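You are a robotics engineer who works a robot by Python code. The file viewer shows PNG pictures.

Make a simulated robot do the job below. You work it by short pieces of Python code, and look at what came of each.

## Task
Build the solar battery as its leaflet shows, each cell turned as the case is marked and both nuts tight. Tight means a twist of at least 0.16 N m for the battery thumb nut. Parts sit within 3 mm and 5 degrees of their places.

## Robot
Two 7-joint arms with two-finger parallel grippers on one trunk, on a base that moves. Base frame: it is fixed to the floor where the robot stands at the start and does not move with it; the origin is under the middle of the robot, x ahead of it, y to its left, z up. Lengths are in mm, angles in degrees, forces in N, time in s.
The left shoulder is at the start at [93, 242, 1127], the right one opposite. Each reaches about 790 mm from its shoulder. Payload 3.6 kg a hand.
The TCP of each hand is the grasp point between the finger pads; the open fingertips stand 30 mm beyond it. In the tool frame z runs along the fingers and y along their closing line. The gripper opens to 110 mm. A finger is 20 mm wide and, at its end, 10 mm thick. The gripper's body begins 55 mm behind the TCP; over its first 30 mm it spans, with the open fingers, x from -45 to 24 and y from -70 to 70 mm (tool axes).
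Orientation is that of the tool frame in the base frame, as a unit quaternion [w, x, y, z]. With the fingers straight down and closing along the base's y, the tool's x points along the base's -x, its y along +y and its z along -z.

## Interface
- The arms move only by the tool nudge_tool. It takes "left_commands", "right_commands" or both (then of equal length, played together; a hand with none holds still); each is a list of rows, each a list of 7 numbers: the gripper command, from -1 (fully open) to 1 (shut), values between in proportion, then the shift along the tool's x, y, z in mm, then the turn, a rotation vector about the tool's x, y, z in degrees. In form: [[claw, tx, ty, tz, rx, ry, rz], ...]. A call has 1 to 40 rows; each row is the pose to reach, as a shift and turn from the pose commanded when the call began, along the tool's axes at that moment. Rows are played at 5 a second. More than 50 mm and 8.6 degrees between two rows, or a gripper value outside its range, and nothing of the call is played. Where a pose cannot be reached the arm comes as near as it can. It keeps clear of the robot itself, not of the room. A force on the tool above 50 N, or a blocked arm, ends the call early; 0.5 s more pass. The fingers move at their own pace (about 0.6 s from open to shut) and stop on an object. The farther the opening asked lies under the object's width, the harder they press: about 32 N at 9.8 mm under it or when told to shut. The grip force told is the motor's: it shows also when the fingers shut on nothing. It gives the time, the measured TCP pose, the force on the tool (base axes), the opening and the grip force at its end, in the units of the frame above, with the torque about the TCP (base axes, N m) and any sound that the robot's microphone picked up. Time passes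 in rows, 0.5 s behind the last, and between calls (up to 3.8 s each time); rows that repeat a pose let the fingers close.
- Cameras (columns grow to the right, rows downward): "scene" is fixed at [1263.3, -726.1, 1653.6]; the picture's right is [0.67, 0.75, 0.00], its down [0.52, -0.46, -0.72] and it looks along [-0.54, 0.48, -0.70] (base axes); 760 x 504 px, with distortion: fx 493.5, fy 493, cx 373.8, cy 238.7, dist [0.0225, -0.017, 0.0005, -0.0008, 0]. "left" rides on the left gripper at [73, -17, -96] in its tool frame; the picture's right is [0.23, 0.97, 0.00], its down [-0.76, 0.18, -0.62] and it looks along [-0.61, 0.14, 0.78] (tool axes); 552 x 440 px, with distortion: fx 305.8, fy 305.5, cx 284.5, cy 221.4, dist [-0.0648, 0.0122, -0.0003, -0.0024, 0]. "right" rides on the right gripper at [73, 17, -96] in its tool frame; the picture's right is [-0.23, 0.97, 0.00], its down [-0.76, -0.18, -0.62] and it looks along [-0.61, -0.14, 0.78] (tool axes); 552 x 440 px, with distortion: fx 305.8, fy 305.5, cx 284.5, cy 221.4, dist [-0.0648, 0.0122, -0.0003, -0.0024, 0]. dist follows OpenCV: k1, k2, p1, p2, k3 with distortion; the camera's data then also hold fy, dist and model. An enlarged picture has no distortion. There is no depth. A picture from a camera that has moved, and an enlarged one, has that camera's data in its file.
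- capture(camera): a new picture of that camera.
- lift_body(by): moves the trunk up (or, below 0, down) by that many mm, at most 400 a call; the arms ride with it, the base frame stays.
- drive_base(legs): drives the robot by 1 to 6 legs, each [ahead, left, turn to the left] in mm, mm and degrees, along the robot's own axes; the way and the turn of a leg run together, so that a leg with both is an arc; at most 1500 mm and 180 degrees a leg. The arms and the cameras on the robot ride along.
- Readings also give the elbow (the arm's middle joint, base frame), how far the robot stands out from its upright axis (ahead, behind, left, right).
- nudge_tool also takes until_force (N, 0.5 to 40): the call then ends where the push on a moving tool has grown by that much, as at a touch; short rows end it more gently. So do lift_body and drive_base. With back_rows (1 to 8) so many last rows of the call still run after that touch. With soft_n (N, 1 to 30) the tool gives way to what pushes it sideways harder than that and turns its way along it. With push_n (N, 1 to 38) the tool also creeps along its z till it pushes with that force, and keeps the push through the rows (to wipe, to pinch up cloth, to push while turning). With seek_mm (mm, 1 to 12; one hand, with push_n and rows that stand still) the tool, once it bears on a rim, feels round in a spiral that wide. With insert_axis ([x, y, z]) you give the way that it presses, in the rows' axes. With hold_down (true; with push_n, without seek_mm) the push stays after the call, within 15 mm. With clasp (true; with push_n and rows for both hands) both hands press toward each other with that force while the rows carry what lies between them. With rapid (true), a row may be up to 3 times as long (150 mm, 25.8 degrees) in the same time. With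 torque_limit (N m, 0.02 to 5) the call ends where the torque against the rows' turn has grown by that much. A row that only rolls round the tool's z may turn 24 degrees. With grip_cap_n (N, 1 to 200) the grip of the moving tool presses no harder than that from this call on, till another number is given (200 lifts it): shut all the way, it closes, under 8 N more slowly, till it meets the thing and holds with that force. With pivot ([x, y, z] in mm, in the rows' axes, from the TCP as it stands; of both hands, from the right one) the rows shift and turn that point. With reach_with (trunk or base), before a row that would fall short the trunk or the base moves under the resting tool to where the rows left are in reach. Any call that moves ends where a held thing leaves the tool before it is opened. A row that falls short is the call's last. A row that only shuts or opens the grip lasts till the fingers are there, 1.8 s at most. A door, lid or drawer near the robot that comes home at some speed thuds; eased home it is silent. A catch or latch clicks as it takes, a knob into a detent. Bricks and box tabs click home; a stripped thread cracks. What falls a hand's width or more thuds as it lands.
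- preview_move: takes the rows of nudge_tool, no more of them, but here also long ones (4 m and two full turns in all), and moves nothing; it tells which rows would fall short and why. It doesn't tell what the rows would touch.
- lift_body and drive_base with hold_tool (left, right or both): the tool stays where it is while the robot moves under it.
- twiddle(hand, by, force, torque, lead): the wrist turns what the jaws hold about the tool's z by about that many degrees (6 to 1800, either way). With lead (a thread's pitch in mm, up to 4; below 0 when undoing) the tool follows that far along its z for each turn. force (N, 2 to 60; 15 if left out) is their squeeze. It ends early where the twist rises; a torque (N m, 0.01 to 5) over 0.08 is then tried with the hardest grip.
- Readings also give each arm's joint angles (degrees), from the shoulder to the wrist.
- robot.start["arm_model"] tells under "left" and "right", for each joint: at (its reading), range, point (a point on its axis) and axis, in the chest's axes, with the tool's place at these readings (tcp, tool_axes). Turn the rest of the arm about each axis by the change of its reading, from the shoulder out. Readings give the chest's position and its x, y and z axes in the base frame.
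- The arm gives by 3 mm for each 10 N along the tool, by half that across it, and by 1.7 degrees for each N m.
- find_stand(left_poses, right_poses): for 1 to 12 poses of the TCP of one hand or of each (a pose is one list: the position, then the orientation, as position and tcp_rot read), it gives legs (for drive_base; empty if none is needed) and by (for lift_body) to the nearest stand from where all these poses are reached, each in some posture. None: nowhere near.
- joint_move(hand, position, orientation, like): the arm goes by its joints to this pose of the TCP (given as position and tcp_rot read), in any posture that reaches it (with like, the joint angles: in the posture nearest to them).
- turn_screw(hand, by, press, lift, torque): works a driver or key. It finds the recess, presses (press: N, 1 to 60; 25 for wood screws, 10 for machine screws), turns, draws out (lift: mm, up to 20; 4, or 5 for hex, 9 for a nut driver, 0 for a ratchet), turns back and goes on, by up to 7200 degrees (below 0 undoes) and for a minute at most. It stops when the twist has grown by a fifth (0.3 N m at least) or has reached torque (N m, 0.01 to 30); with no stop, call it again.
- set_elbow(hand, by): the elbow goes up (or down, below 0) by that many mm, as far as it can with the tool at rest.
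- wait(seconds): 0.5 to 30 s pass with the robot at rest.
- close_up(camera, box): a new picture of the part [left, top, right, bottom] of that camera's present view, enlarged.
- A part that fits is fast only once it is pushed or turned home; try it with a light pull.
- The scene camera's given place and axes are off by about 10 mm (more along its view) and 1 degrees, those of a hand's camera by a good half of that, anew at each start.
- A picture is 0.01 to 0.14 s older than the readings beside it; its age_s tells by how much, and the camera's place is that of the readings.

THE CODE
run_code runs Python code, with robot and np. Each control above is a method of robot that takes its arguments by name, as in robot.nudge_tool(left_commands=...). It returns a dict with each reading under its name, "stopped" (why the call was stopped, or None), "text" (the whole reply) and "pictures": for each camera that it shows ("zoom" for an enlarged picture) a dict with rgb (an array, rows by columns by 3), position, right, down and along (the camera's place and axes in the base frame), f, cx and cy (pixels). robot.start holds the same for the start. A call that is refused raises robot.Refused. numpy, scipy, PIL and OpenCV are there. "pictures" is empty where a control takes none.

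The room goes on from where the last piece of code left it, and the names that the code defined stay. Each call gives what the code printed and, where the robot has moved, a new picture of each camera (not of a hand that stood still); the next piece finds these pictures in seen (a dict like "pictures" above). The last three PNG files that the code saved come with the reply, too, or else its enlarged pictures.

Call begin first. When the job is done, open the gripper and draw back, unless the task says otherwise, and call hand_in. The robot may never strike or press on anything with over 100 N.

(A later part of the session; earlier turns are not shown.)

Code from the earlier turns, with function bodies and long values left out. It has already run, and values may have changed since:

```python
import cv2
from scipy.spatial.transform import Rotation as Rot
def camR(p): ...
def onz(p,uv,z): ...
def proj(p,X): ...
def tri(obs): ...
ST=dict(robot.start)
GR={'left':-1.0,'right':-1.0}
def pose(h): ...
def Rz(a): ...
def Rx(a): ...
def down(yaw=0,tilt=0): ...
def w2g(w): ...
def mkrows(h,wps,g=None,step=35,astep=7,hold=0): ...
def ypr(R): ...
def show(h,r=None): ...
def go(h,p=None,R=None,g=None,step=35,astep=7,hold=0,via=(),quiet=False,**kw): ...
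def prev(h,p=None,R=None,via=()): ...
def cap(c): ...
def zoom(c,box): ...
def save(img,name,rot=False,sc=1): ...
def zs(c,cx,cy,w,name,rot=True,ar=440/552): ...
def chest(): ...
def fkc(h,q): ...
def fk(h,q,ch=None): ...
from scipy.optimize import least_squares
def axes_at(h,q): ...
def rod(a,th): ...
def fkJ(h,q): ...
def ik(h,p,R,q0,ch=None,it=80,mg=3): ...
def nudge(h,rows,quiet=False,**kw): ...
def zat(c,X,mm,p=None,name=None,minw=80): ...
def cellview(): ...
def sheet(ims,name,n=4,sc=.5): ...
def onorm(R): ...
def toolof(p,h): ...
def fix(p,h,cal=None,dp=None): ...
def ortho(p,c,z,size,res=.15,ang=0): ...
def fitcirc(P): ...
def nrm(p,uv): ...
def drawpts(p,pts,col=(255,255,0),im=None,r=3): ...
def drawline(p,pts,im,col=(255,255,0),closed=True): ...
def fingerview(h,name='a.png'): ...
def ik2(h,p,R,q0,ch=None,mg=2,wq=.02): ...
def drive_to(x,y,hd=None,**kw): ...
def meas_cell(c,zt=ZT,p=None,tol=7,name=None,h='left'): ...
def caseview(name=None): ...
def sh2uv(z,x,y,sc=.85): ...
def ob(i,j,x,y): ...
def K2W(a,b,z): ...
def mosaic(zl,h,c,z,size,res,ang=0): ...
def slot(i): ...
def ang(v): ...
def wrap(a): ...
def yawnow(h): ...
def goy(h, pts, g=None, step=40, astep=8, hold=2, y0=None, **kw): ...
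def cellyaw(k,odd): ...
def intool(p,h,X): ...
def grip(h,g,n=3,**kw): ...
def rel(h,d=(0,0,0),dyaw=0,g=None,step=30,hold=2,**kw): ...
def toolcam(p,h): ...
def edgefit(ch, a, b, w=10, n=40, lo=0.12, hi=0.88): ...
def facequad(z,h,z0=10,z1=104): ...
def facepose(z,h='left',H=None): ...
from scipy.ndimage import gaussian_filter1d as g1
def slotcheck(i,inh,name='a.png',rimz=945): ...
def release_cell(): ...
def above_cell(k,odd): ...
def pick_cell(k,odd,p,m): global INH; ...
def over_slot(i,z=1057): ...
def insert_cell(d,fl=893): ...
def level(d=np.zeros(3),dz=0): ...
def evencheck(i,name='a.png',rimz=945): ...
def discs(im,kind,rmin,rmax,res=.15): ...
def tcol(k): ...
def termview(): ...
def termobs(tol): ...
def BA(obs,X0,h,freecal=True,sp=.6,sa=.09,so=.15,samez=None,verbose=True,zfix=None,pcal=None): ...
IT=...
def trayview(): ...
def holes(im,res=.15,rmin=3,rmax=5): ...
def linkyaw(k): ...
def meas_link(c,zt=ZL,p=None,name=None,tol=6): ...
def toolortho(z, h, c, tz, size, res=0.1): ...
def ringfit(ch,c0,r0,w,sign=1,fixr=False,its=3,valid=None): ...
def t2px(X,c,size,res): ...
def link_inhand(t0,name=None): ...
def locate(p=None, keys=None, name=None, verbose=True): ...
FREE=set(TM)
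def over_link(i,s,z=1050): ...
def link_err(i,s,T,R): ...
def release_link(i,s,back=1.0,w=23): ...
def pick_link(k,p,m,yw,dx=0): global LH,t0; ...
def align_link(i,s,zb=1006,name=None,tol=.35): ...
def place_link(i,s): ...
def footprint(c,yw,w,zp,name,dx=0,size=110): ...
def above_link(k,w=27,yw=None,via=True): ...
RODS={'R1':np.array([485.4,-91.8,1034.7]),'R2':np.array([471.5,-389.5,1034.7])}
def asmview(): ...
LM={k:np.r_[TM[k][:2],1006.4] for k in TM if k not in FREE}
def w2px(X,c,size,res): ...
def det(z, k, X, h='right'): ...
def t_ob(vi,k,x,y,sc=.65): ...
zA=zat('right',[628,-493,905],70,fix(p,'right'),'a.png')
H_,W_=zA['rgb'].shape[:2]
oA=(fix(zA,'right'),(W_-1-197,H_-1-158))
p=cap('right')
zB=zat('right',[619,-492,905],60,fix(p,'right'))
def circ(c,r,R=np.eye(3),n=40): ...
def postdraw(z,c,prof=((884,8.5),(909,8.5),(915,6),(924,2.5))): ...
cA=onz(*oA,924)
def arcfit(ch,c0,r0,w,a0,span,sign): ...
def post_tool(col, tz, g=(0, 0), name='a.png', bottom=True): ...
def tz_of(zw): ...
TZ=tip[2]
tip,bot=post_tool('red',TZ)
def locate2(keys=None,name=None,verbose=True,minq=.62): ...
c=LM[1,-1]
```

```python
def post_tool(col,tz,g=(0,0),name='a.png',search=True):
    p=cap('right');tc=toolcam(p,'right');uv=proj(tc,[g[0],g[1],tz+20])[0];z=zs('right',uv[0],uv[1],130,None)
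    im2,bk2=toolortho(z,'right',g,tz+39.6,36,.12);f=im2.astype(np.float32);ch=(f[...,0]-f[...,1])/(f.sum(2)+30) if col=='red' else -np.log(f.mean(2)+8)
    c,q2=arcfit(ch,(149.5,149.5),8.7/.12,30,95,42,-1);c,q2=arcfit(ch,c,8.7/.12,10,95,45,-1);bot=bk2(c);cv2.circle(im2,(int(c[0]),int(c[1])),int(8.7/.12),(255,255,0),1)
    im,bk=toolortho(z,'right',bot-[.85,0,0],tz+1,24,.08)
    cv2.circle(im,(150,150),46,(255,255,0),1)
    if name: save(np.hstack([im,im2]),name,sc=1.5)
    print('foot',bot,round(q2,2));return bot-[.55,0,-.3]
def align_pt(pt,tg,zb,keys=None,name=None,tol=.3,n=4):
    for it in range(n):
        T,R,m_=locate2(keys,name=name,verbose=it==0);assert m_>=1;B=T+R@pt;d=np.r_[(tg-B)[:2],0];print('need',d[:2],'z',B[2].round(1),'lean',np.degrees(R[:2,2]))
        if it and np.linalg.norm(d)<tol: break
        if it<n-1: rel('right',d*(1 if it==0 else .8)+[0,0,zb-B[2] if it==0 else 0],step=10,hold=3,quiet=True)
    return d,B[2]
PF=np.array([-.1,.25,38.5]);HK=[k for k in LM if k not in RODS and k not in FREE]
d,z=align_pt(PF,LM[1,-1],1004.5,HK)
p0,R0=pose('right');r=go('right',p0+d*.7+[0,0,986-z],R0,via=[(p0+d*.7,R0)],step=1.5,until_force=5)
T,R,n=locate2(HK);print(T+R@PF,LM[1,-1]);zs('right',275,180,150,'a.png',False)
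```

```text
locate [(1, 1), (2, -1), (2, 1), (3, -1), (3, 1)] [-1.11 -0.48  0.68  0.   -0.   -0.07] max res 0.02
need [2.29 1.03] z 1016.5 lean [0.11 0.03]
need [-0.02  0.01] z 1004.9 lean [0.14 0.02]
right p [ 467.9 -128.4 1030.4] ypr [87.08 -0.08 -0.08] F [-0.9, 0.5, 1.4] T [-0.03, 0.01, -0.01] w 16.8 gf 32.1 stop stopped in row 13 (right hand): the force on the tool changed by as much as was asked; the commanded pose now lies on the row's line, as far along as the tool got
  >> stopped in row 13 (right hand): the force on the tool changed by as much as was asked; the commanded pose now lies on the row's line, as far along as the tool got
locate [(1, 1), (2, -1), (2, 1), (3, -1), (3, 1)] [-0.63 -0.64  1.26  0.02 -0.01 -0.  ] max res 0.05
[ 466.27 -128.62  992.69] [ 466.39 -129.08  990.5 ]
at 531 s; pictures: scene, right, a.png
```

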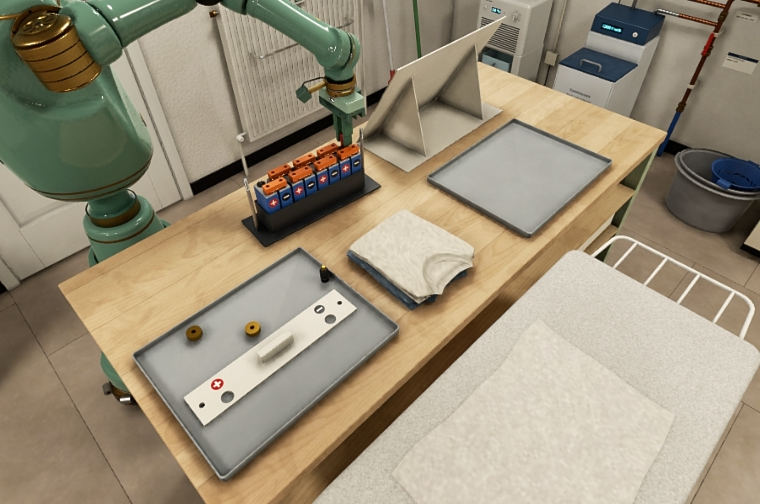

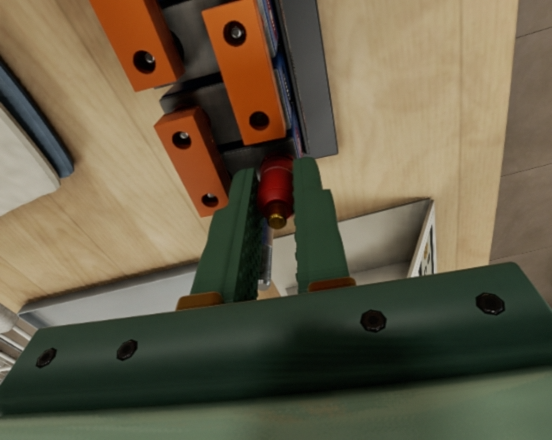

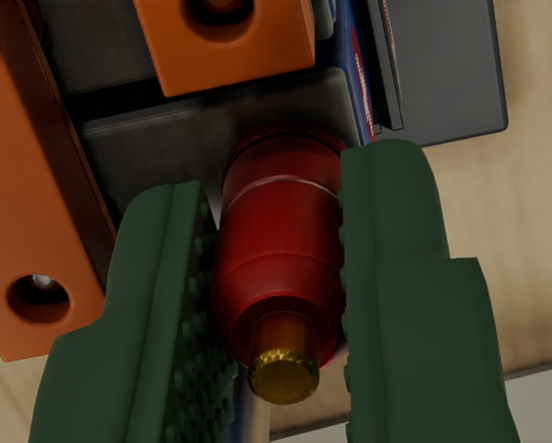

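```python
r=nudge('right',[[1,0,0,z,0,0,0] for z in(1,2,3,4,4,4,4)])
T,R,n=locate2(HK);print(T+R@PF)
def release(back,w,up=45):
    nudge('right',[[1,0,0,-back,0,0,0]]*2+[[w2g(w),0,0,-back,0,0,0]]*3,quiet=True);show('right')
    rel('right',[0,0,up],step=8,hold=0,quiet=True);rel('right',[0,0,30],hold=2,quiet=True)
release(4,23)
p=cap('right');zat('right',[466,-129,1010],80,fix(p,'right'),'b.png')
r=goy('right',[([580,-200,1110],None),([686,-367.5,1060],90),([686,-367.5,980],90)],g=w2g(30),hold=3)
bot=post_tool('black',tz_of(924))
```

```text
right p [ 467.8 -128.5 1030.4] ypr [87.08 -0.08 -0.08] F [-1.5, -0.5, 8.1] T [-0.01, 0.08, -0.02] w 16.8 gf 31.6 stop None
locate [(1, 1), (2, -1), (2, 1), (3, -1), (3, 1)] [-0.64 -0.7   1.27  0.03 -0.01 -0.01] max res 0.05
[ 466.14 -128.71  992.68]
right p [ 468.  -128.4 1030.4] ypr [87.08  0.08 -0.08] F [0.2, -1.0, 0.0] T [0.02, 0.01, 0.0] w 23.0 gf 0.1 stop None
right p [ 686.6 -367.3  981.8] ypr [90.08  0.   -0.16] F [-0.3, 0.2, -0.8] T [0.0, 0.0, -0.01] w 29.4 gf 0.0 stop None
foot [ 0.93 -1.53 96.98] 1.0
at 540 s; pictures: scene, right, b.png, a.png
```

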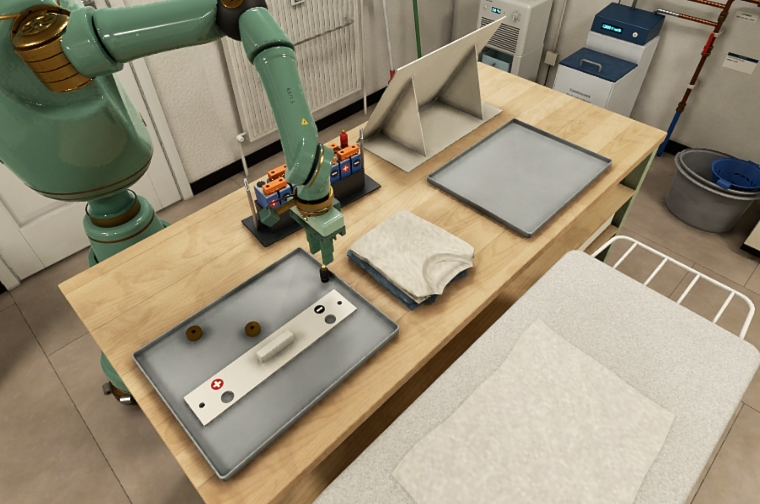

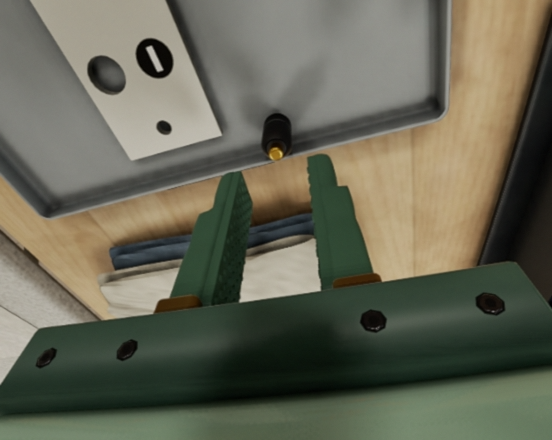

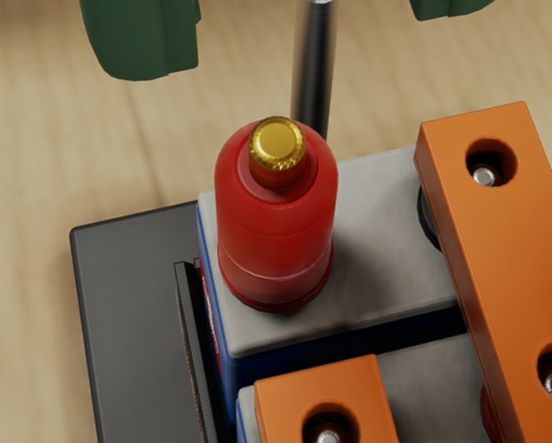

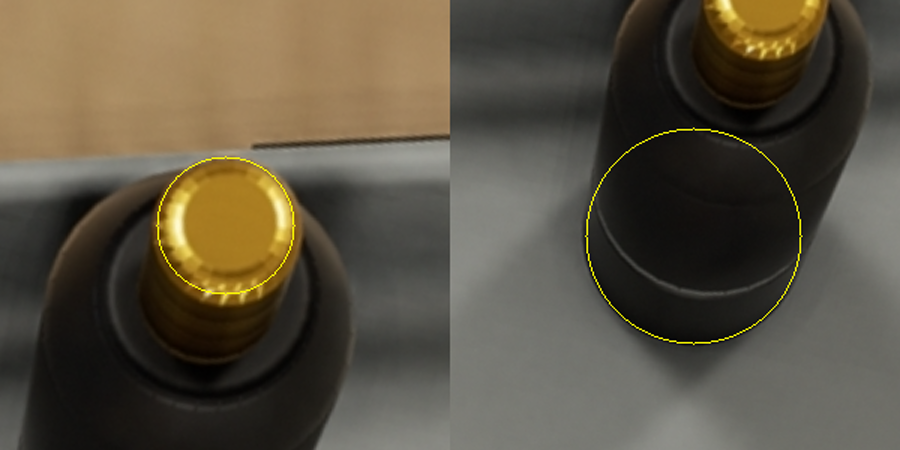

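```python
p=cap('right');T,R=toolof(p,'right');cb=T+R@bot;print(cb)
footprint(cb,92,30,898,'a.png',size=80)
print(tri([t_ob(2,'PB',655,325),t_ob(2,'PB',655,325)]) if 0 else '')
```

```text
[ 686.76 -366.47  883.68]
at 540 s; pictures: a.png
```

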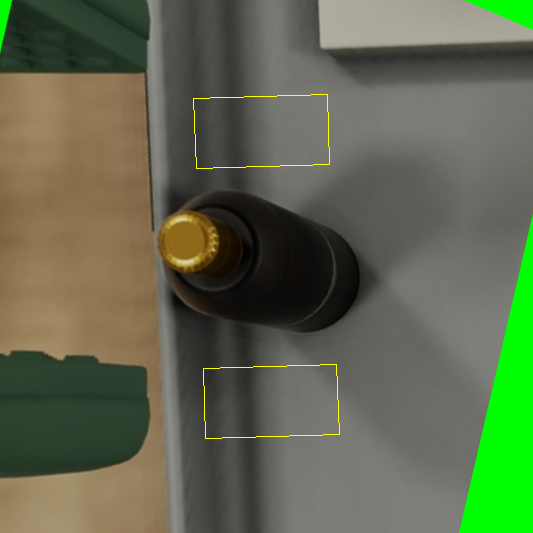

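```python
r=nudge('right',[[w2g(27),bot[0]+.5,bot[1],z,0,0,0] for z in [0,0,15,30,30,30]])
bot=post_tool('black',tz_of(924),name=None);assert abs(bot[:2]).max()<3;dz=bot[2]-39.9
r=nudge('right',[[GR['right'],bot[0],bot[1],z,0,0,0] for z in [0]+list(np.linspace(5,dz,5))+[dz]*2],until_force=3);assert not r['stopped']
TZ=tz_of(924);bot=post_tool('black',TZ,name='b.png');assert abs(bot[:2]).max()<2
r=grip('right',1.0)
r=rel('right',[0,0,70],step=20,hold=3)
PF=post_tool('black',TZ,g=bot[:2]*[1,0]);print(PF)
```

```text
right p [ 687.2 -368.7  952.2] ypr [90.08  0.   -0.16] F [0.1, -0.5, 0.1] T [-0.02, -0.02, -0.02] w 27.0 gf 0.0 stop None
foot [-0.82 -0.29 66.64] 1.0
right p [ 687.4 -366.5  924.5] ypr [90.08  0.   -0.16] F [-0.3, 0.0, 0.5] T [0.0, 0.0, 0.02] w 27.0 gf 0.0 stop None
foot [ 1.75  0.16 39.15] 1.0
right p [ 686.6 -365.7  922.9] ypr [90.08  0.   -0.16] F [0.1, 0.1, 1.0] T [0.0, 0.01, -0.02] w 16.8 gf 31.8 stop None
right p [ 688.3 -367.6  992.6] ypr [90.08  0.   -0.16] F [-0.5, 0.8, -0.3] T [-0.02, -0.01, -0.02] w 16.8 gf 32.0 stop None
foot [ 1.35  0.22 39.15] 1.0
[ 0.8   0.22 39.45]
at 545 s; pictures: scene, right, b.png, a.png
```

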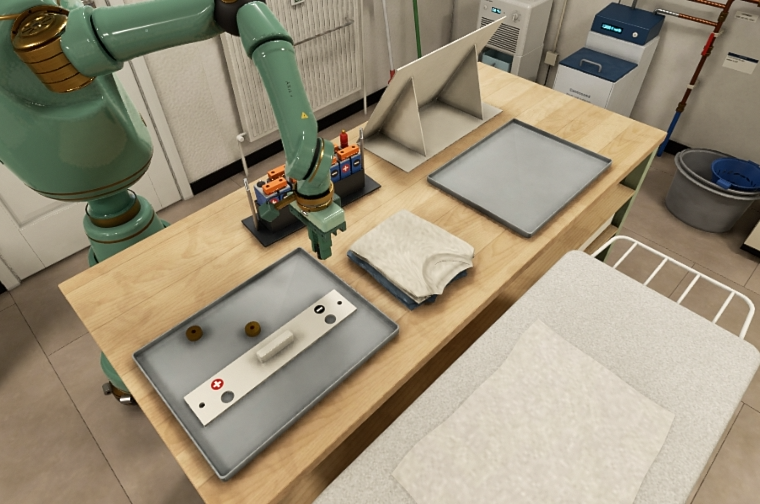

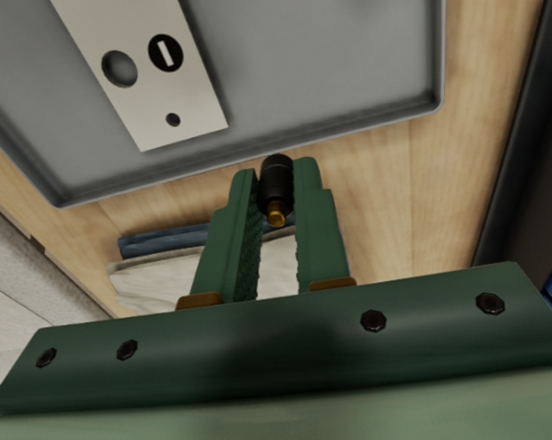

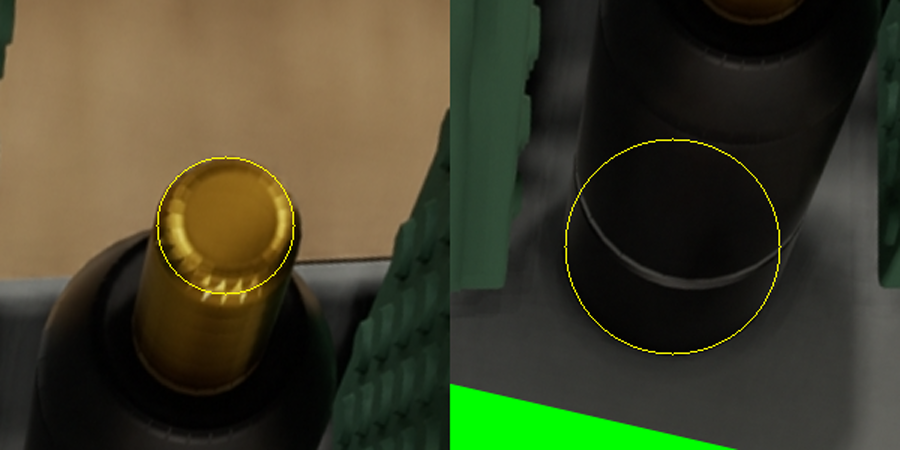

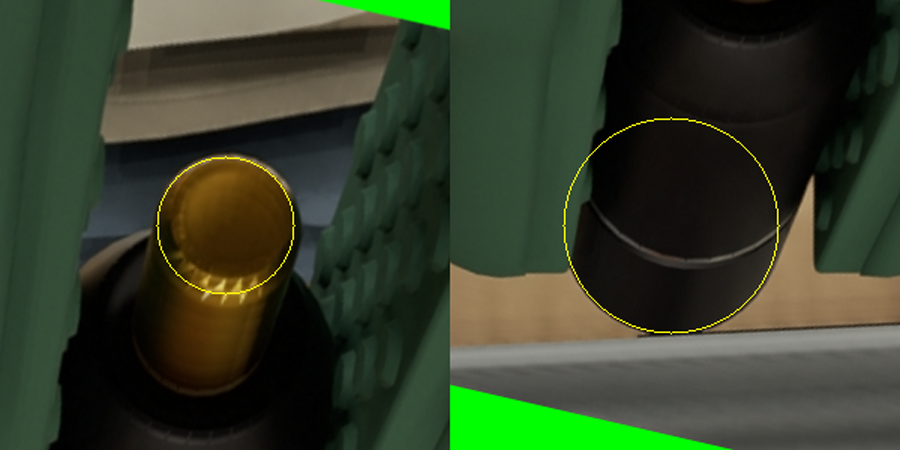

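```python
c=LM[8,-1]
r=goy('right',[([686,-367,1110],150),([560,-340,1110],267)],hold=0)
prev('right',[c[0],c[1],1030],down(267),via=[([c[0],c[1],1105],down(267))])
r=goy('right',[([c[0],c[1],1105],267),([c[0],c[1],1056],267)],hold=3);print(ST['right_joint angles'])
d,z=align_pt(PF,LM[8,-1],1005,HK,name='b.png')
```

```text
right p [ 558.8 -337.6 1112.1] ypr [-92.92  -0.33  -0.32] F [0.3, -0.4, -0.5] T [-0.02, 0.02, 0.03] w 16.8 gf 31.9 stop None
every row is in reach
right p [ 456.6 -351.8 1055.1] ypr [-93.08   0.41   0.07] F [0.6, -1.0, 0.1] T [0.01, -0.01, 0.01] w 16.8 gf 32.3 stop None
[139.7, -3.2, 146.9, 134.9, 68.6, 29.5, -110.5]
locate [(6, -1), (7, -1), (7, 1), (8, 1)] [-1.29  0.71  0.05  0.    0.01 -0.02] max res 0.03
need [-0.12 -1.59] z 1015.2 lean [0.02 0.36]
need [-0.29  0.67] z 1005.7 lean [0.11 0.48]
need [ 0.13 -0.19] z 1005.8 lean [0.08 0.42]
at 554 s; pictures: scene, right, b.png
```

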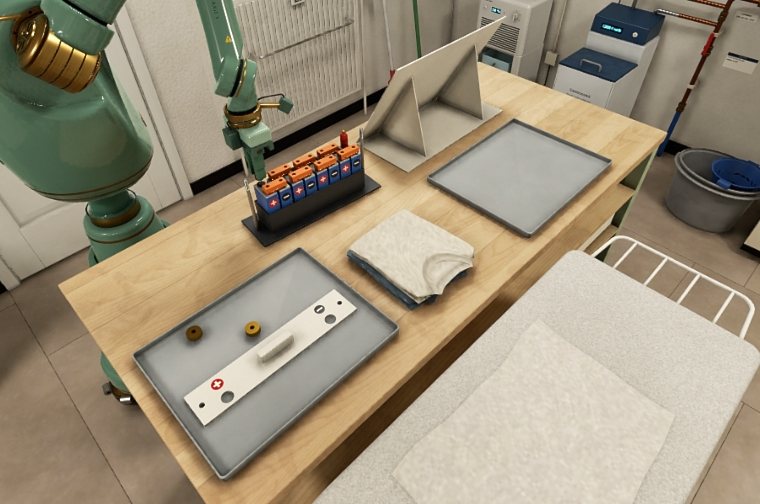

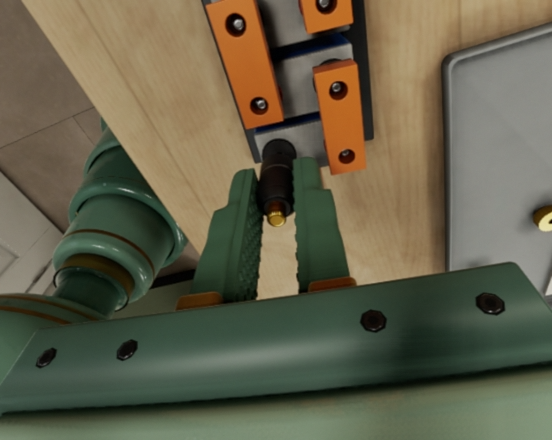

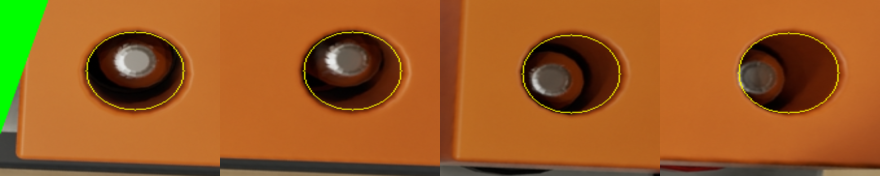

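```python
p0,R0=pose('right');r=go('right',p0+d*.7+[0,0,986-z],R0,via=[(p0+d*.7,R0)],step=1.5,until_force=5)
T,R,n=locate2(HK);print(T+R@PF,LM[8,-1])
assert (T+R@PF)[2]<994
r=nudge('right',[[1,0,0,z,0,0,0] for z in(1,2,3,4,4,4,4)])
T,R,n=locate2(HK);print(T+R@PF)
release(4,23)
p=cap('right');zat('right',[455,-352,1010],80,fix(p,'right'),'b.png')
```

```text
right p [ 455.2 -353.9 1031.8] ypr [-93.08   0.49   0.15] F [0.5, 0.8, 0.8] T [-0.03, 0.0, 0.06] w 16.8 gf 32.2 stop stopped in row 12 (right hand): the force on the tool changed by as much as was asked; the commanded pose now lies on the row's line, as far along as the tool got
  >> stopped in row 12 (right hand): the force on the tool changed by as much as was asked; the commanded pose now lies on the row's line, as far along as the tool got
locate [(6, -1), (7, -1), (7, 1), (8, 1)] [-1.01  0.59 -0.48  0.    0.01 -0.03] max res 0.02
[ 454.68 -351.61  992.2 ] [ 455.08 -351.59  990.3 ]
right p [ 455.1 -353.9 1031.8] ypr [-93.08   0.49   0.15] F [0.2, -0.3, 10.3] T [-0.03, 0.04, 0.0] w 16.8 gf 32.2 stop None
locate [(6, -1), (7, -1), (7, 1), (8, 1)] [-0.99  0.55 -0.54  0.    0.01 -0.02] max res 0.03
[ 454.67 -351.68  992.13]
right p [ 455.4 -354.1 1031. ] ypr [-93.08   0.41   0.07] F [0.0, 0.0, -0.2] T [0.01, 0.0, 0.01] w 22.7 gf 0.1 stop None
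at 563 s; pictures: scene, right, b.png
```

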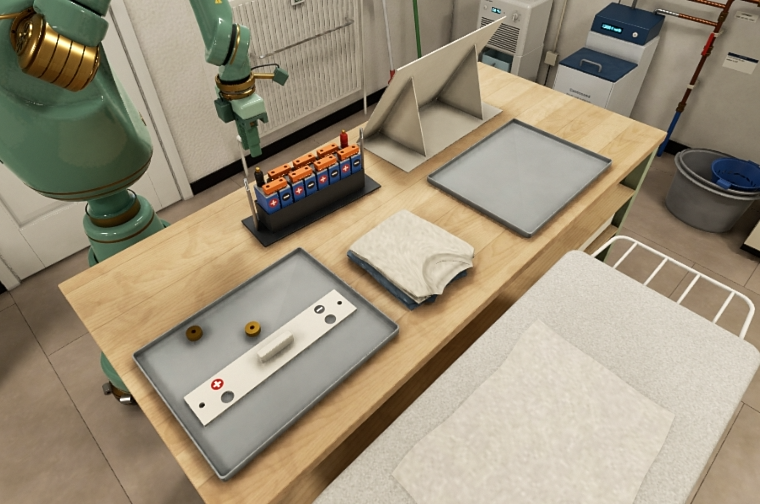

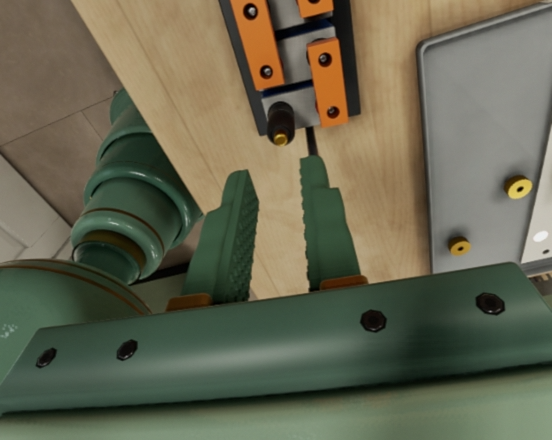

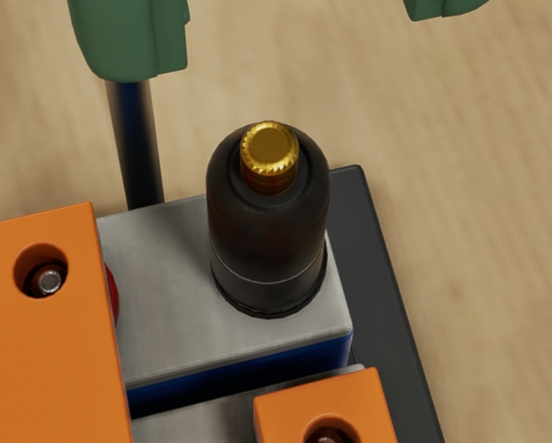

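```python
LD={'HM':[757,-391,890],'PM':[775,-427,890],'SM':[744,-428,890],'HP':[768,-689,890],'PP':[784,-651,890],'SP':[753,-644,890],'HD':[762,-536,905]}
VD=[]
def lidview():
    p=cap('right');pf=fix(p,'right');v=dict(p=p,z={})
    for k,X_ in dict(M=[760,-410,890],P=[768,-668,890],H=[762,-536,900]).items():
        z=zat('right',X_,120,pf)
        if z is not None: v['z'][k]=z
    for k in('N1','N2'):
        z=zat('right',IT[k],60,pf)
        if z is not None: v['z'][k]=z
    VD.append(v);return v
r=goy('right',[([560,-340,1120],None),([760,-440,1090],268)],g=-1,hold=3);lidview()
for pp,y in [([770,-540,1110],185),([760,-640,1090],95),([720,-540,1110],20)]:
    r=goy('right',[(pp,y)],hold=3);lidview()
ims=[]
for v in VD:
    im,bk=mosaic([v['z'].get(k) for k in 'HMP'],'right',[763,-540],889,(350,90),.25);ims.append(im)
save(np.vstack(ims[:2]),'a.png');save(np.vstack(ims[2:]),'b.png')
```

```text
right p [ 760.5 -439.3 1090.9] ypr [-91.94  -0.08   0.08] F [-0.1, -0.2, 0.2] T [0.01, -0.03, 0.05] w 110.0 gf 0.1 stop None
right p [ 769. -540. 1111.] ypr [-174.84    0.      0.  ] F [0.1, -0.3, 0.8] T [-0.03, 0.02, 0.0] w 110.0 gf 0.0 stop None
right p [ 759.4 -639.9 1089.9] ypr [94.62 -0.16 -0.01] F [0.0, -0.2, 0.2] T [0.0, -0.01, -0.03] w 110.0 gf 0.0 stop None
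right p [ 720.8 -540.  1109.4] ypr [20.28  0.31 -0.41] F [-0.1, 0.0, -0.3] T [0.01, -0.04, 0.01] w 110.0 gf 0.1 stop None
at 574 s; pictures: scene, right, a.png, b.png
```

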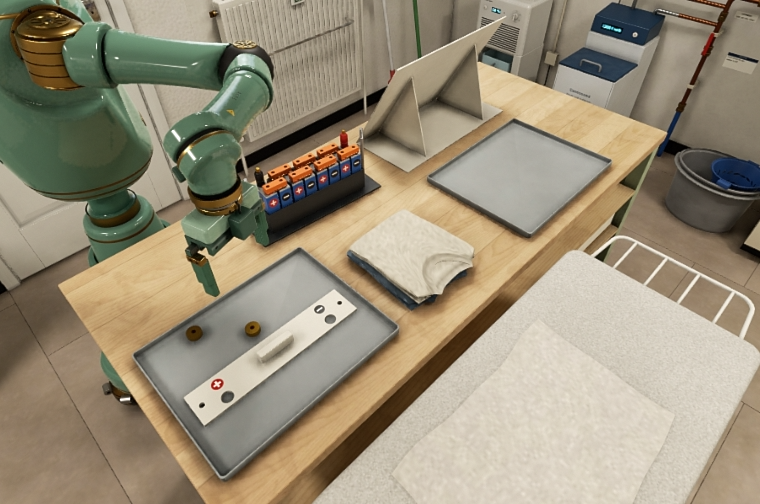

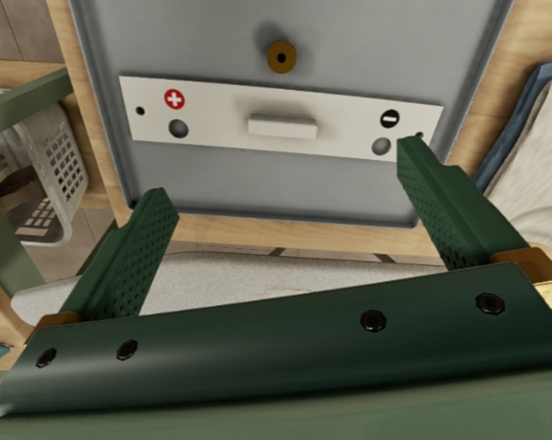

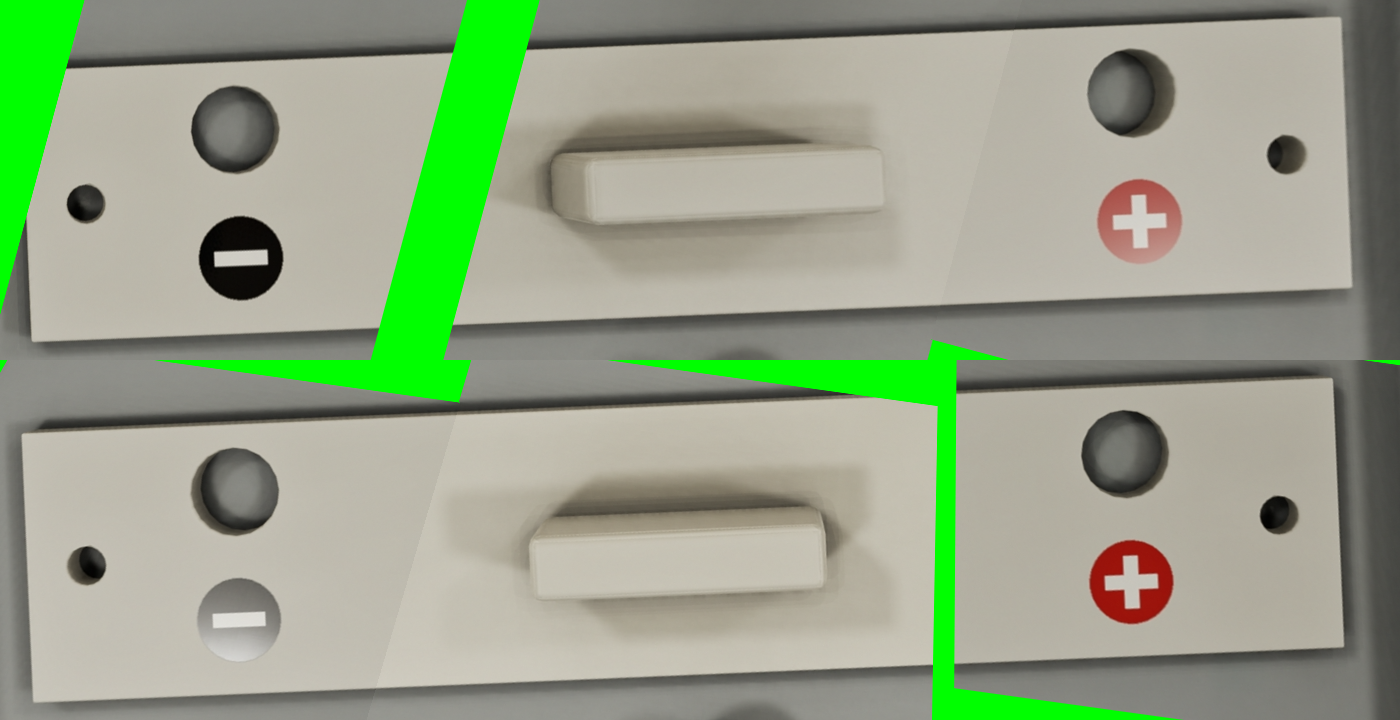

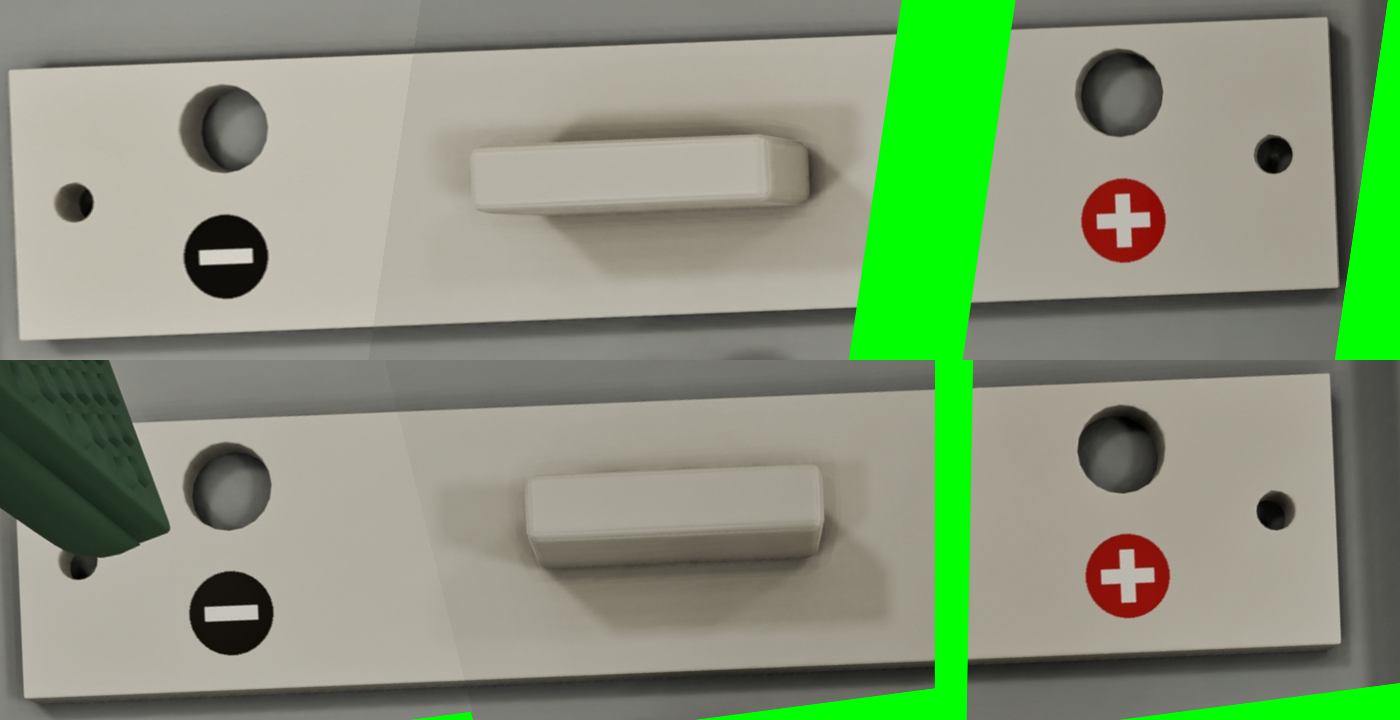

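```python
def o2w(u,v): return np.array([763-(v-179.5)*.25,-540-(u-699.5)*.25,892.])
LD={'HM':o2w(84,203),'PM':o2w(231,128),'SM':o2w(235,257),'HP':o2w(1277,153),'PP':o2w(1123,92),'SP':o2w(1130,219)}
RR=dict(HM=4.7,HP=4.7,PM=10.7,PP=10.7,SM=10.4,SP=10.4);OBD=[]
for vi,v in enumerate(VD):
    for k in LD:
        z=v['z'].get(k[1])
        if z is None: continue
        zf=fix(z,'right');im,bk=ortho(zf,LD[k],892,34,.1);f=im.astype(float);ch=f[...,1]-3*(f[...,2]-f[...,0])*(k=='SM')
        val=cv2.erode((f[...,1]<f[...,0]+10).astype(np.uint8),np.ones((3,3)))
        c,r_,q=ringfit(np.log(ch.clip(0)+60),(169.5,169.5),RR[k]*10,20,valid=val,its=4)
        if q>.55: OBD.append((300+vi,k,z,proj(zf,bk(c))[0]));
        print(vi,k,round(r_/10,2),round(q,2),end='; ')
cal,XD,DD,e=BA(OBD,LD,'right',freecal=False,samez=[list(LD)]);print(XD)
LC=(XD['HM']+XD['HP'])/2;LA=ang(XD['HM']-XD['HP']);print(LC,LA,np.linalg.norm(XD['HM']-XD['HP']),np.linalg.norm(LM['R1']-LM['R2']))
for k in XD: print(k,Rz(-LA)@(XD[k]-LC))
RC=(LM['R1']+LM['R2'])/2;RA=ang(LM['R2']-LM['R1']);print(RC,RA,Rz(-RA)@(LM[1,-1]-RC),Rz(-RA)@(LM[8,-1]-RC))
ims=[]
for vi,v in enumerate(VD):
    zf=fix(v['z']['H'],'right',dp=DD[300+vi]);im,bk=ortho(zf,LC,910,(100,50),.15,LA-90);im=np.clip((im.astype(float)-90)*2.2,0,255).astype(np.uint8)
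    cv2.rectangle(im,(int(333-35/.15),int(166-8/.15)),(int(333+35/.15),int(166+8/.15)),(255,0,0),1);ims.append(im)
save(np.vstack([np.hstack(ims[:2]),np.hstack(ims[2:])]),'a.png')
```

```text
0 HM 4.69 0.89; 0 PM 10.8 0.96; 0 SM 10.26 1.0; 0 HP 4.71 1.0; 0 PP 10.85 0.98; 0 SP 10.4 1.0; 1 HM 4.71 1.0; 1 PM 10.77 0.99; 1 SM 10.41 0.97; 1 HP 4.67 1.0; 1 PP 10.76 0.98; 1 SP 10.24 1.0; 2 HM 4.72 0.94; 2 PM 10.83 1.0; 2 SM 10.23 1.0; 2 HP 4.38 0.83; 2 PP 10.8 0.94; 2 SP 10.28 1.0; 3 HM 4.72 0.6; 3 PM 10.82 0.97; 3 SM 10.28 1.0; 3 HP 4.72 0.96; 3 PP 10.82 0.93; 3 SP 10.3 1.0; cal [ 0.94  3.52  1.73  0.26 -0.51 -0.15] +- [0. 0. 0. 0. 0. 0.] med err 0.092 n>0.6 0 of 24
{'HM': array([ 757.09, -386.44,  891.21]), 'HP': array([ 769.34, -683.73,  891.2 ]), 'PM': array([ 775.49, -423.44,  891.19]), 'PP': array([ 784.65, -645.32,  891.22]), 'SM': array([ 743.72, -424.59,  891.35]), 'SP': array([ 752.95, -646.73,  891.34])}
[ 763.22 -535.09  891.21] 92.36003328736278 297.54120909739027 297.93389680423485
HM [148.77   0.     0.01]
HP [-148.77    0.     -0.01]
PM [111.05 -16.86  -0.02]
PP [-111.03  -16.87    0.01]
SM [111.2   14.93   0.15]
SP [-111.13   14.86    0.14]
[ 477.32 -240.95 1031.59] -92.87823584740613 [-111.18  -16.53  -41.09] [111.62 -16.66 -41.29]
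at 574 s; pictures: a.png
```

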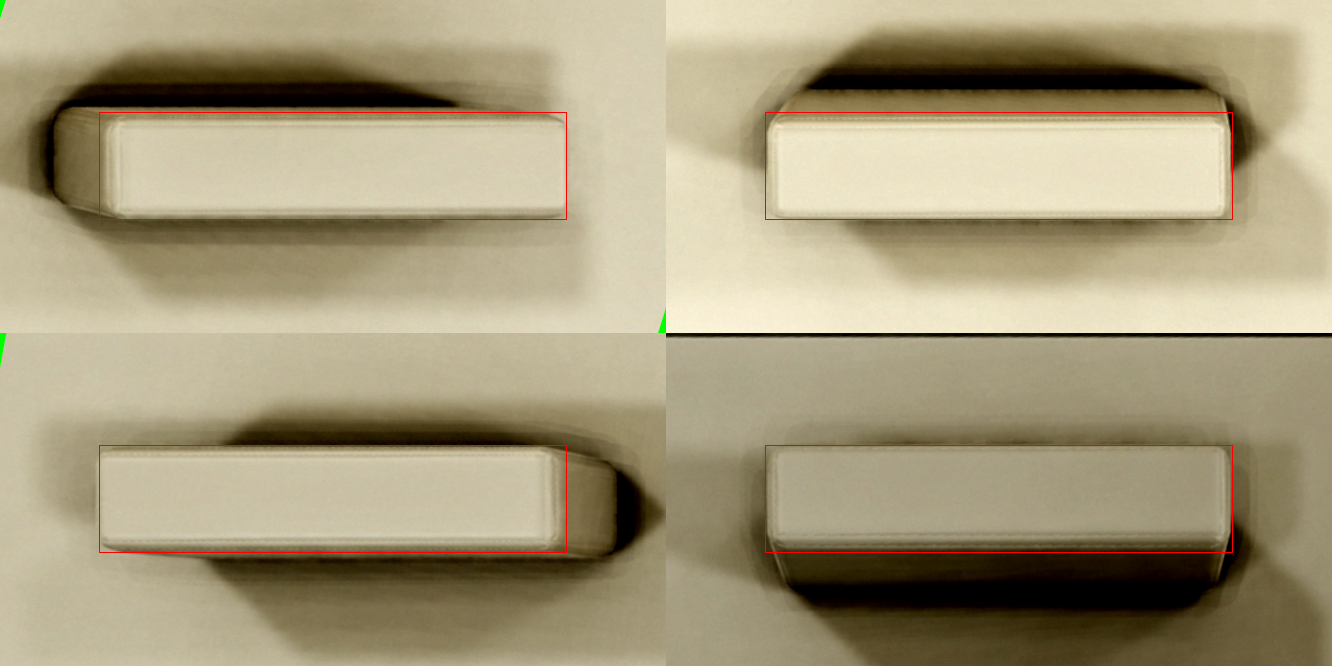

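```python
r=goy('right',[([700,-450,1120],60),([RC[0],RC[1],1120],RA+180),([RC[0],RC[1],1072],RA+180)],g=w2g(15),hold=3);print(ST['right_joint angles'])
T,R,n=locate2(HK);print(T,ypr(R))
def withpose(z,T,R):
    tc=toolcam(z,'right');o=dict(z);o['position']=T+R@tc['position'];o['right'],o['down'],o['along']=(R@camR(tc)).T;return o
BOX=[(80,110,160),(470,80,160),(470,200,160),(90,220,160)]
REF=[withpose(zs('right',*b,None),T,R) for b in BOX];REFT=(T,R)
sheet(REF,'a.png',4,.65)
SR={}
for k,uv in(('R1',(361,130)),('R2',(245,181))):
    SR[k]=zs('scene',uv[0],uv[1],126,None)
save(np.hstack([SR['R1']['rgb'][:500,200:560],SR['R2']['rgb'][:500,200:560]]),'b.png',sc=1.5)
```

```text
right p [ 478.2 -240.4 1073.9] ypr [86.76 -0.24  0.09] F [0.1, -0.5, 0.1] T [0.0, 0.02, 0.0] w 15.1 gf 0.0 stop None
[122.9, -19.9, 131.7, 111.0, 54.4, 62.8, 83.0]
locate [(1, 1), (2, 1), (3, 1), (5, -1), (5, 1), (6, -1), (6, 1)] [-1.36 -0.47  0.45  0.08  0.03  0.22] max res 0.41
[ 476.62 -240.53 1073.5 ] [86.99 -0.34 -0.  ]
at 579 s; pictures: scene, right, a.png, b.png
```

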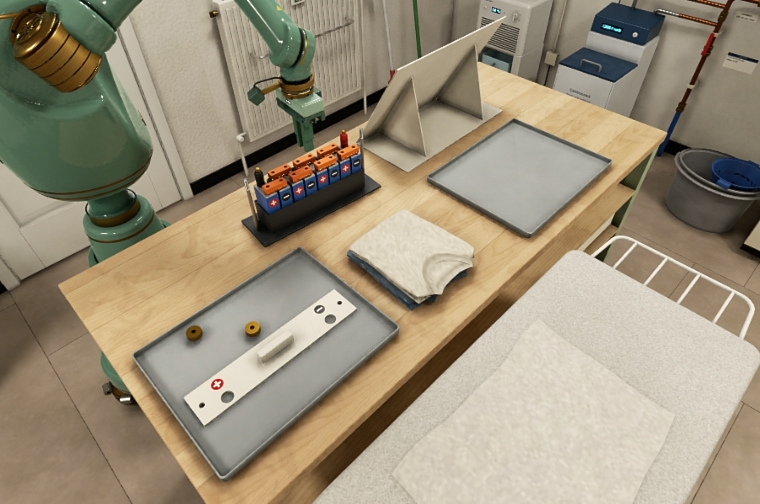

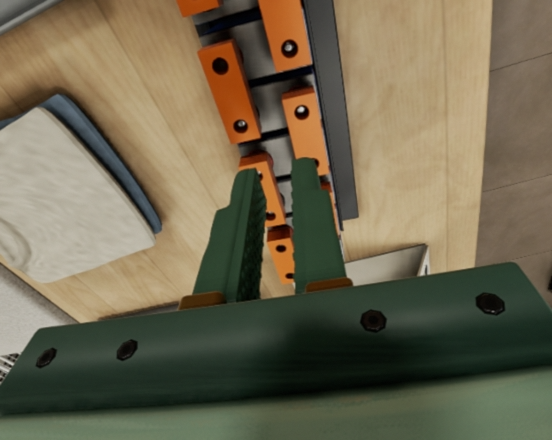

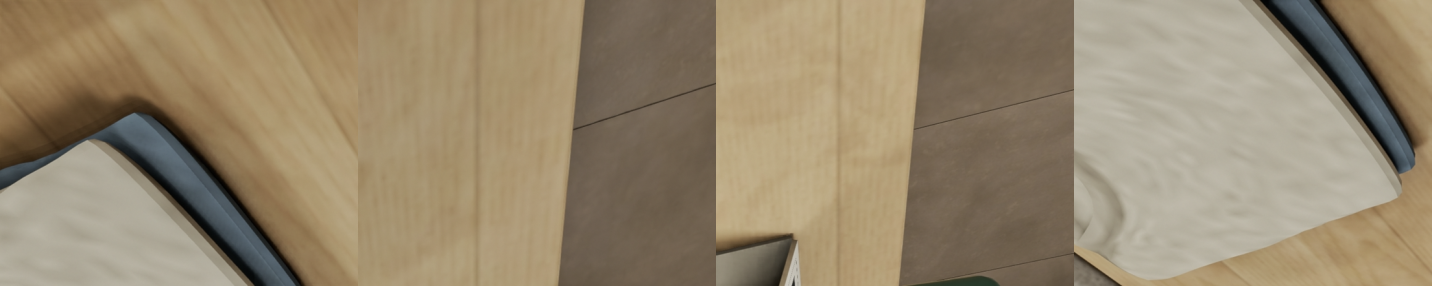

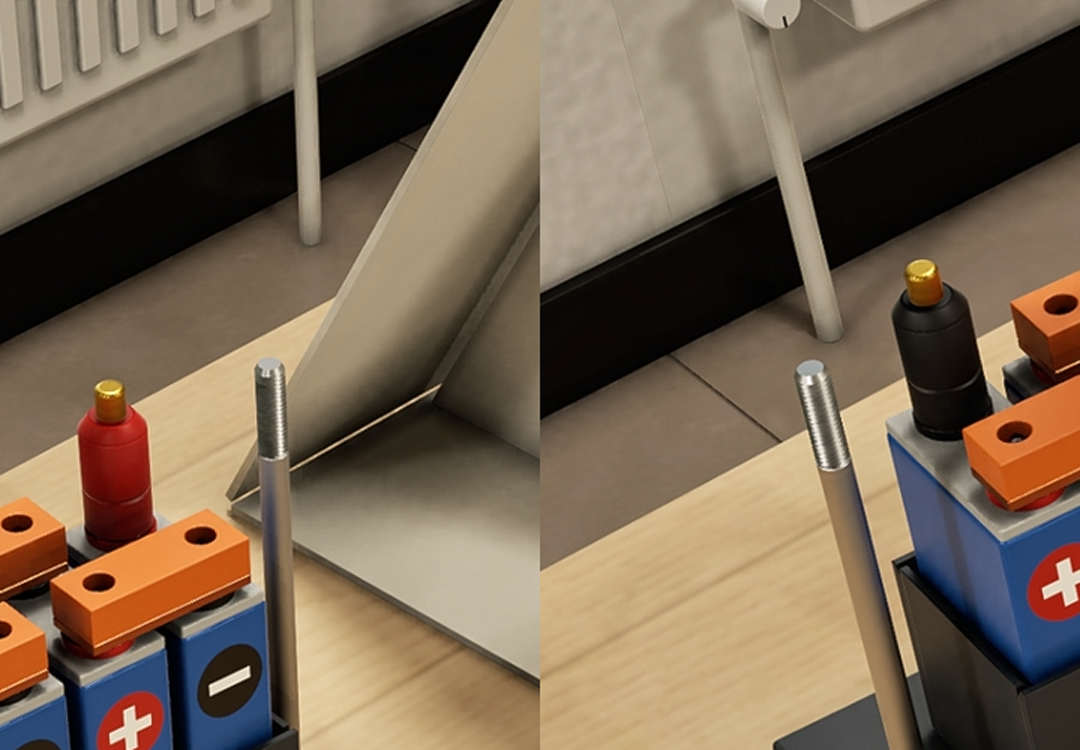

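```python
T,R,n=locate2([(5,-1),(5,1),(6,-1),(6,1)]);REFT=(T,R);REF=[withpose(z,T,R) for z in REF];print(T,ypr(R))
SUV={'R1':(379.5,243.4),'R2':(380.2,245.1)}
print([onz(SR[k],SUV[k],1031.6) for k in SUV])
yl=LA+180
r=goy('right',[([RC[0],RC[1],1120],None),([700,-450,1110],200),([LC[0],LC[1],1060],yl),([LC[0],LC[1],1000],yl)],g=w2g(30),hold=3);print(ST['right_joint angles'])
def lidtool(tz,name='a.png',size=(90,260),c=(-40,0),mid=(285,170,330)):
    z=zs('right',*mid,None);tc=toolcam(z,'right');F=np.diag([-1.,1,-1]);o=dict(tc)
    for k_ in('position','right','down','along'): o[k_]=F@tc[k_]
    im,bk=ortho(o,[-c[0],c[1]],-tz,size,.2);return im,(lambda uv:F@bk(uv))
p=cap('right');T,R=toolof(p,'right');out={}
for k in('PP','SP','HP'):
    z=zat('right',XD[k],60,fix(p,'right'))
    if z is None: continue
    zf=fix(z,'right');im,bk=ortho(zf,XD[k],891.2,34,.1);f=im.astype(float);val=cv2.erode((f[...,1]<f[...,0]+8).astype(np.uint8),np.ones((3,3)))
    c,r_,q=ringfit(np.log(f[...,1]+60),(169.5,169.5),RR[k]*10,20,valid=val,its=4);print(k,bk(c)-XD[k],r_/10,q)
print(intool(p,'right',LC))
im,bk=lidtool(tz_of(891.2));save(im,'a.png',sc=.6)
```

```text
locate [(5, -1), (5, 1), (6, -1), (6, 1)] [-1.23 -0.34  0.21  0.01  0.   -0.02] max res 0.02
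[ 476.75 -240.4  1073.25] [86.76 -0.27 -0.03]
[array([ 484.46,  -73.  , 1031.6 ]), array([ 476.12, -380.35, 1031.6 ])]
right p [ 763.6 -532.7 1000.4] ypr [-87.57  -0.17   0.32] F [0.1, 0.1, -1.0] T [-0.02, 0.03, -0.02] w 30.2 gf 0.1 stop None
[150.4, 57.4, 119.8, 83.3, 3.0, 39.5, -106.4]
PP [ 0.    0.   -0.02] 10.7 0
SP [ 0.32  0.88 -0.14] 10.374439797399583 0.9555555555555556
HP [ 0.4   1.98 -0.  ] 4.656788646531625 0.8222222222222222
[[ -1.62  -1.27 107.9 ]]
at 586 s; pictures: scene, right, a.png
```

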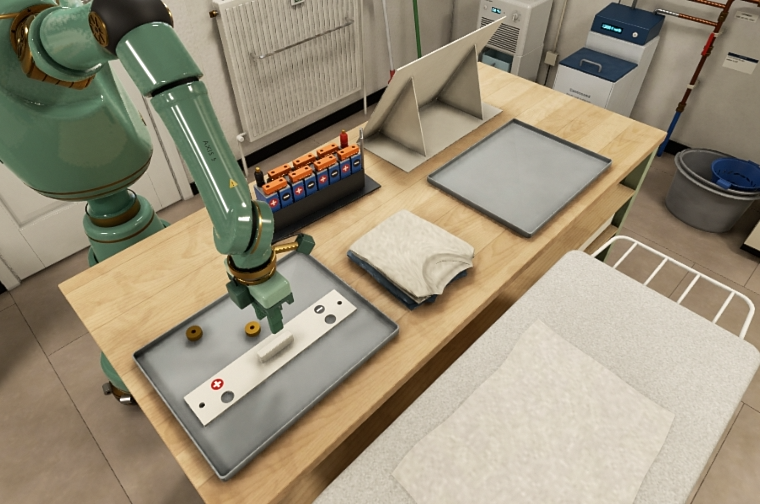

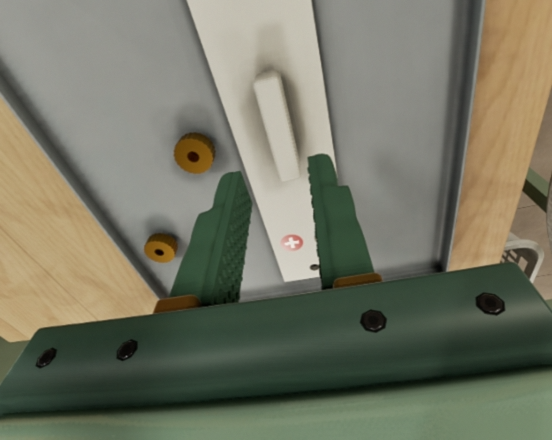

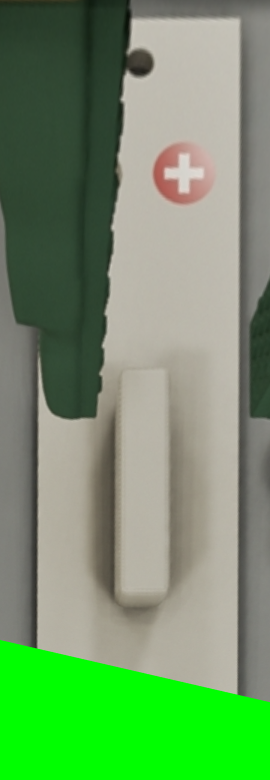

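```python
p0,R0=pose('right');xy=(p0+R0@[-1.6,-1.3,0])[:2]
r=go('right',[*xy,950],down(yl),via=[([*xy,995],down(yl))],step=20)
r=go('right',[*xy,924.5],down(yl),step=5,hold=2,until_force=3)
TZ=tz_of(891.2);im,bk=lidtool(TZ,size=(90,140),c=(0,0));print(TZ)
def lidedges(im,bk):
    f=im.astype(np.float32);ch=(f[...,0]-f[...,2])+f.mean(2)*.3;n=im.shape[1];H=im.shape[0];out=[]
    for sg in(-1,1):
        u=(n-1)/2-sg*33.6/.2;a,b=(u,H*.62),(u,H*.86)
        if sg==1: a,b=b,a
        l,e=edgefit(ch,a,b,w=18,lo=0,hi=1);P=[bk((-(l[1]*v+l[2])/l[0],v)) for v in(H*.62,H*.86)];out.append(P)
    out=np.array(out);d=out[:,1]-out[:,0];print('edges y',out[:,:,1].ravel(),'x',out[0,:,0],'ang',[round(ang(x),2) for x in d],'width',(out[1,:,1]-out[0,:,1]).mean().round(2));return out
E0=lidedges(im,bk);save(im,'a.png')
```

```text
right p [ 762.6 -535.1  948.9] ypr [-87.57   0.41  -0.07] F [0.9, -0.5, -0.5] T [0.01, -0.02, 0.03] w 30.2 gf 0.1 stop None
right p [ 763.2 -535.   924.6] ypr [-87.41  -0.32  -0.01] F [0.0, -0.9, -0.7] T [-0.01, 0.0, 0.02] w 30.2 gf 0.2 stop None
33.38853439627292
edges y [-31.5  -31.5   34.51  34.66] x [16.9 50.5] ang [0.0, 0.26] width 66.08
at 589 s; pictures: scene, right, a.png
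```

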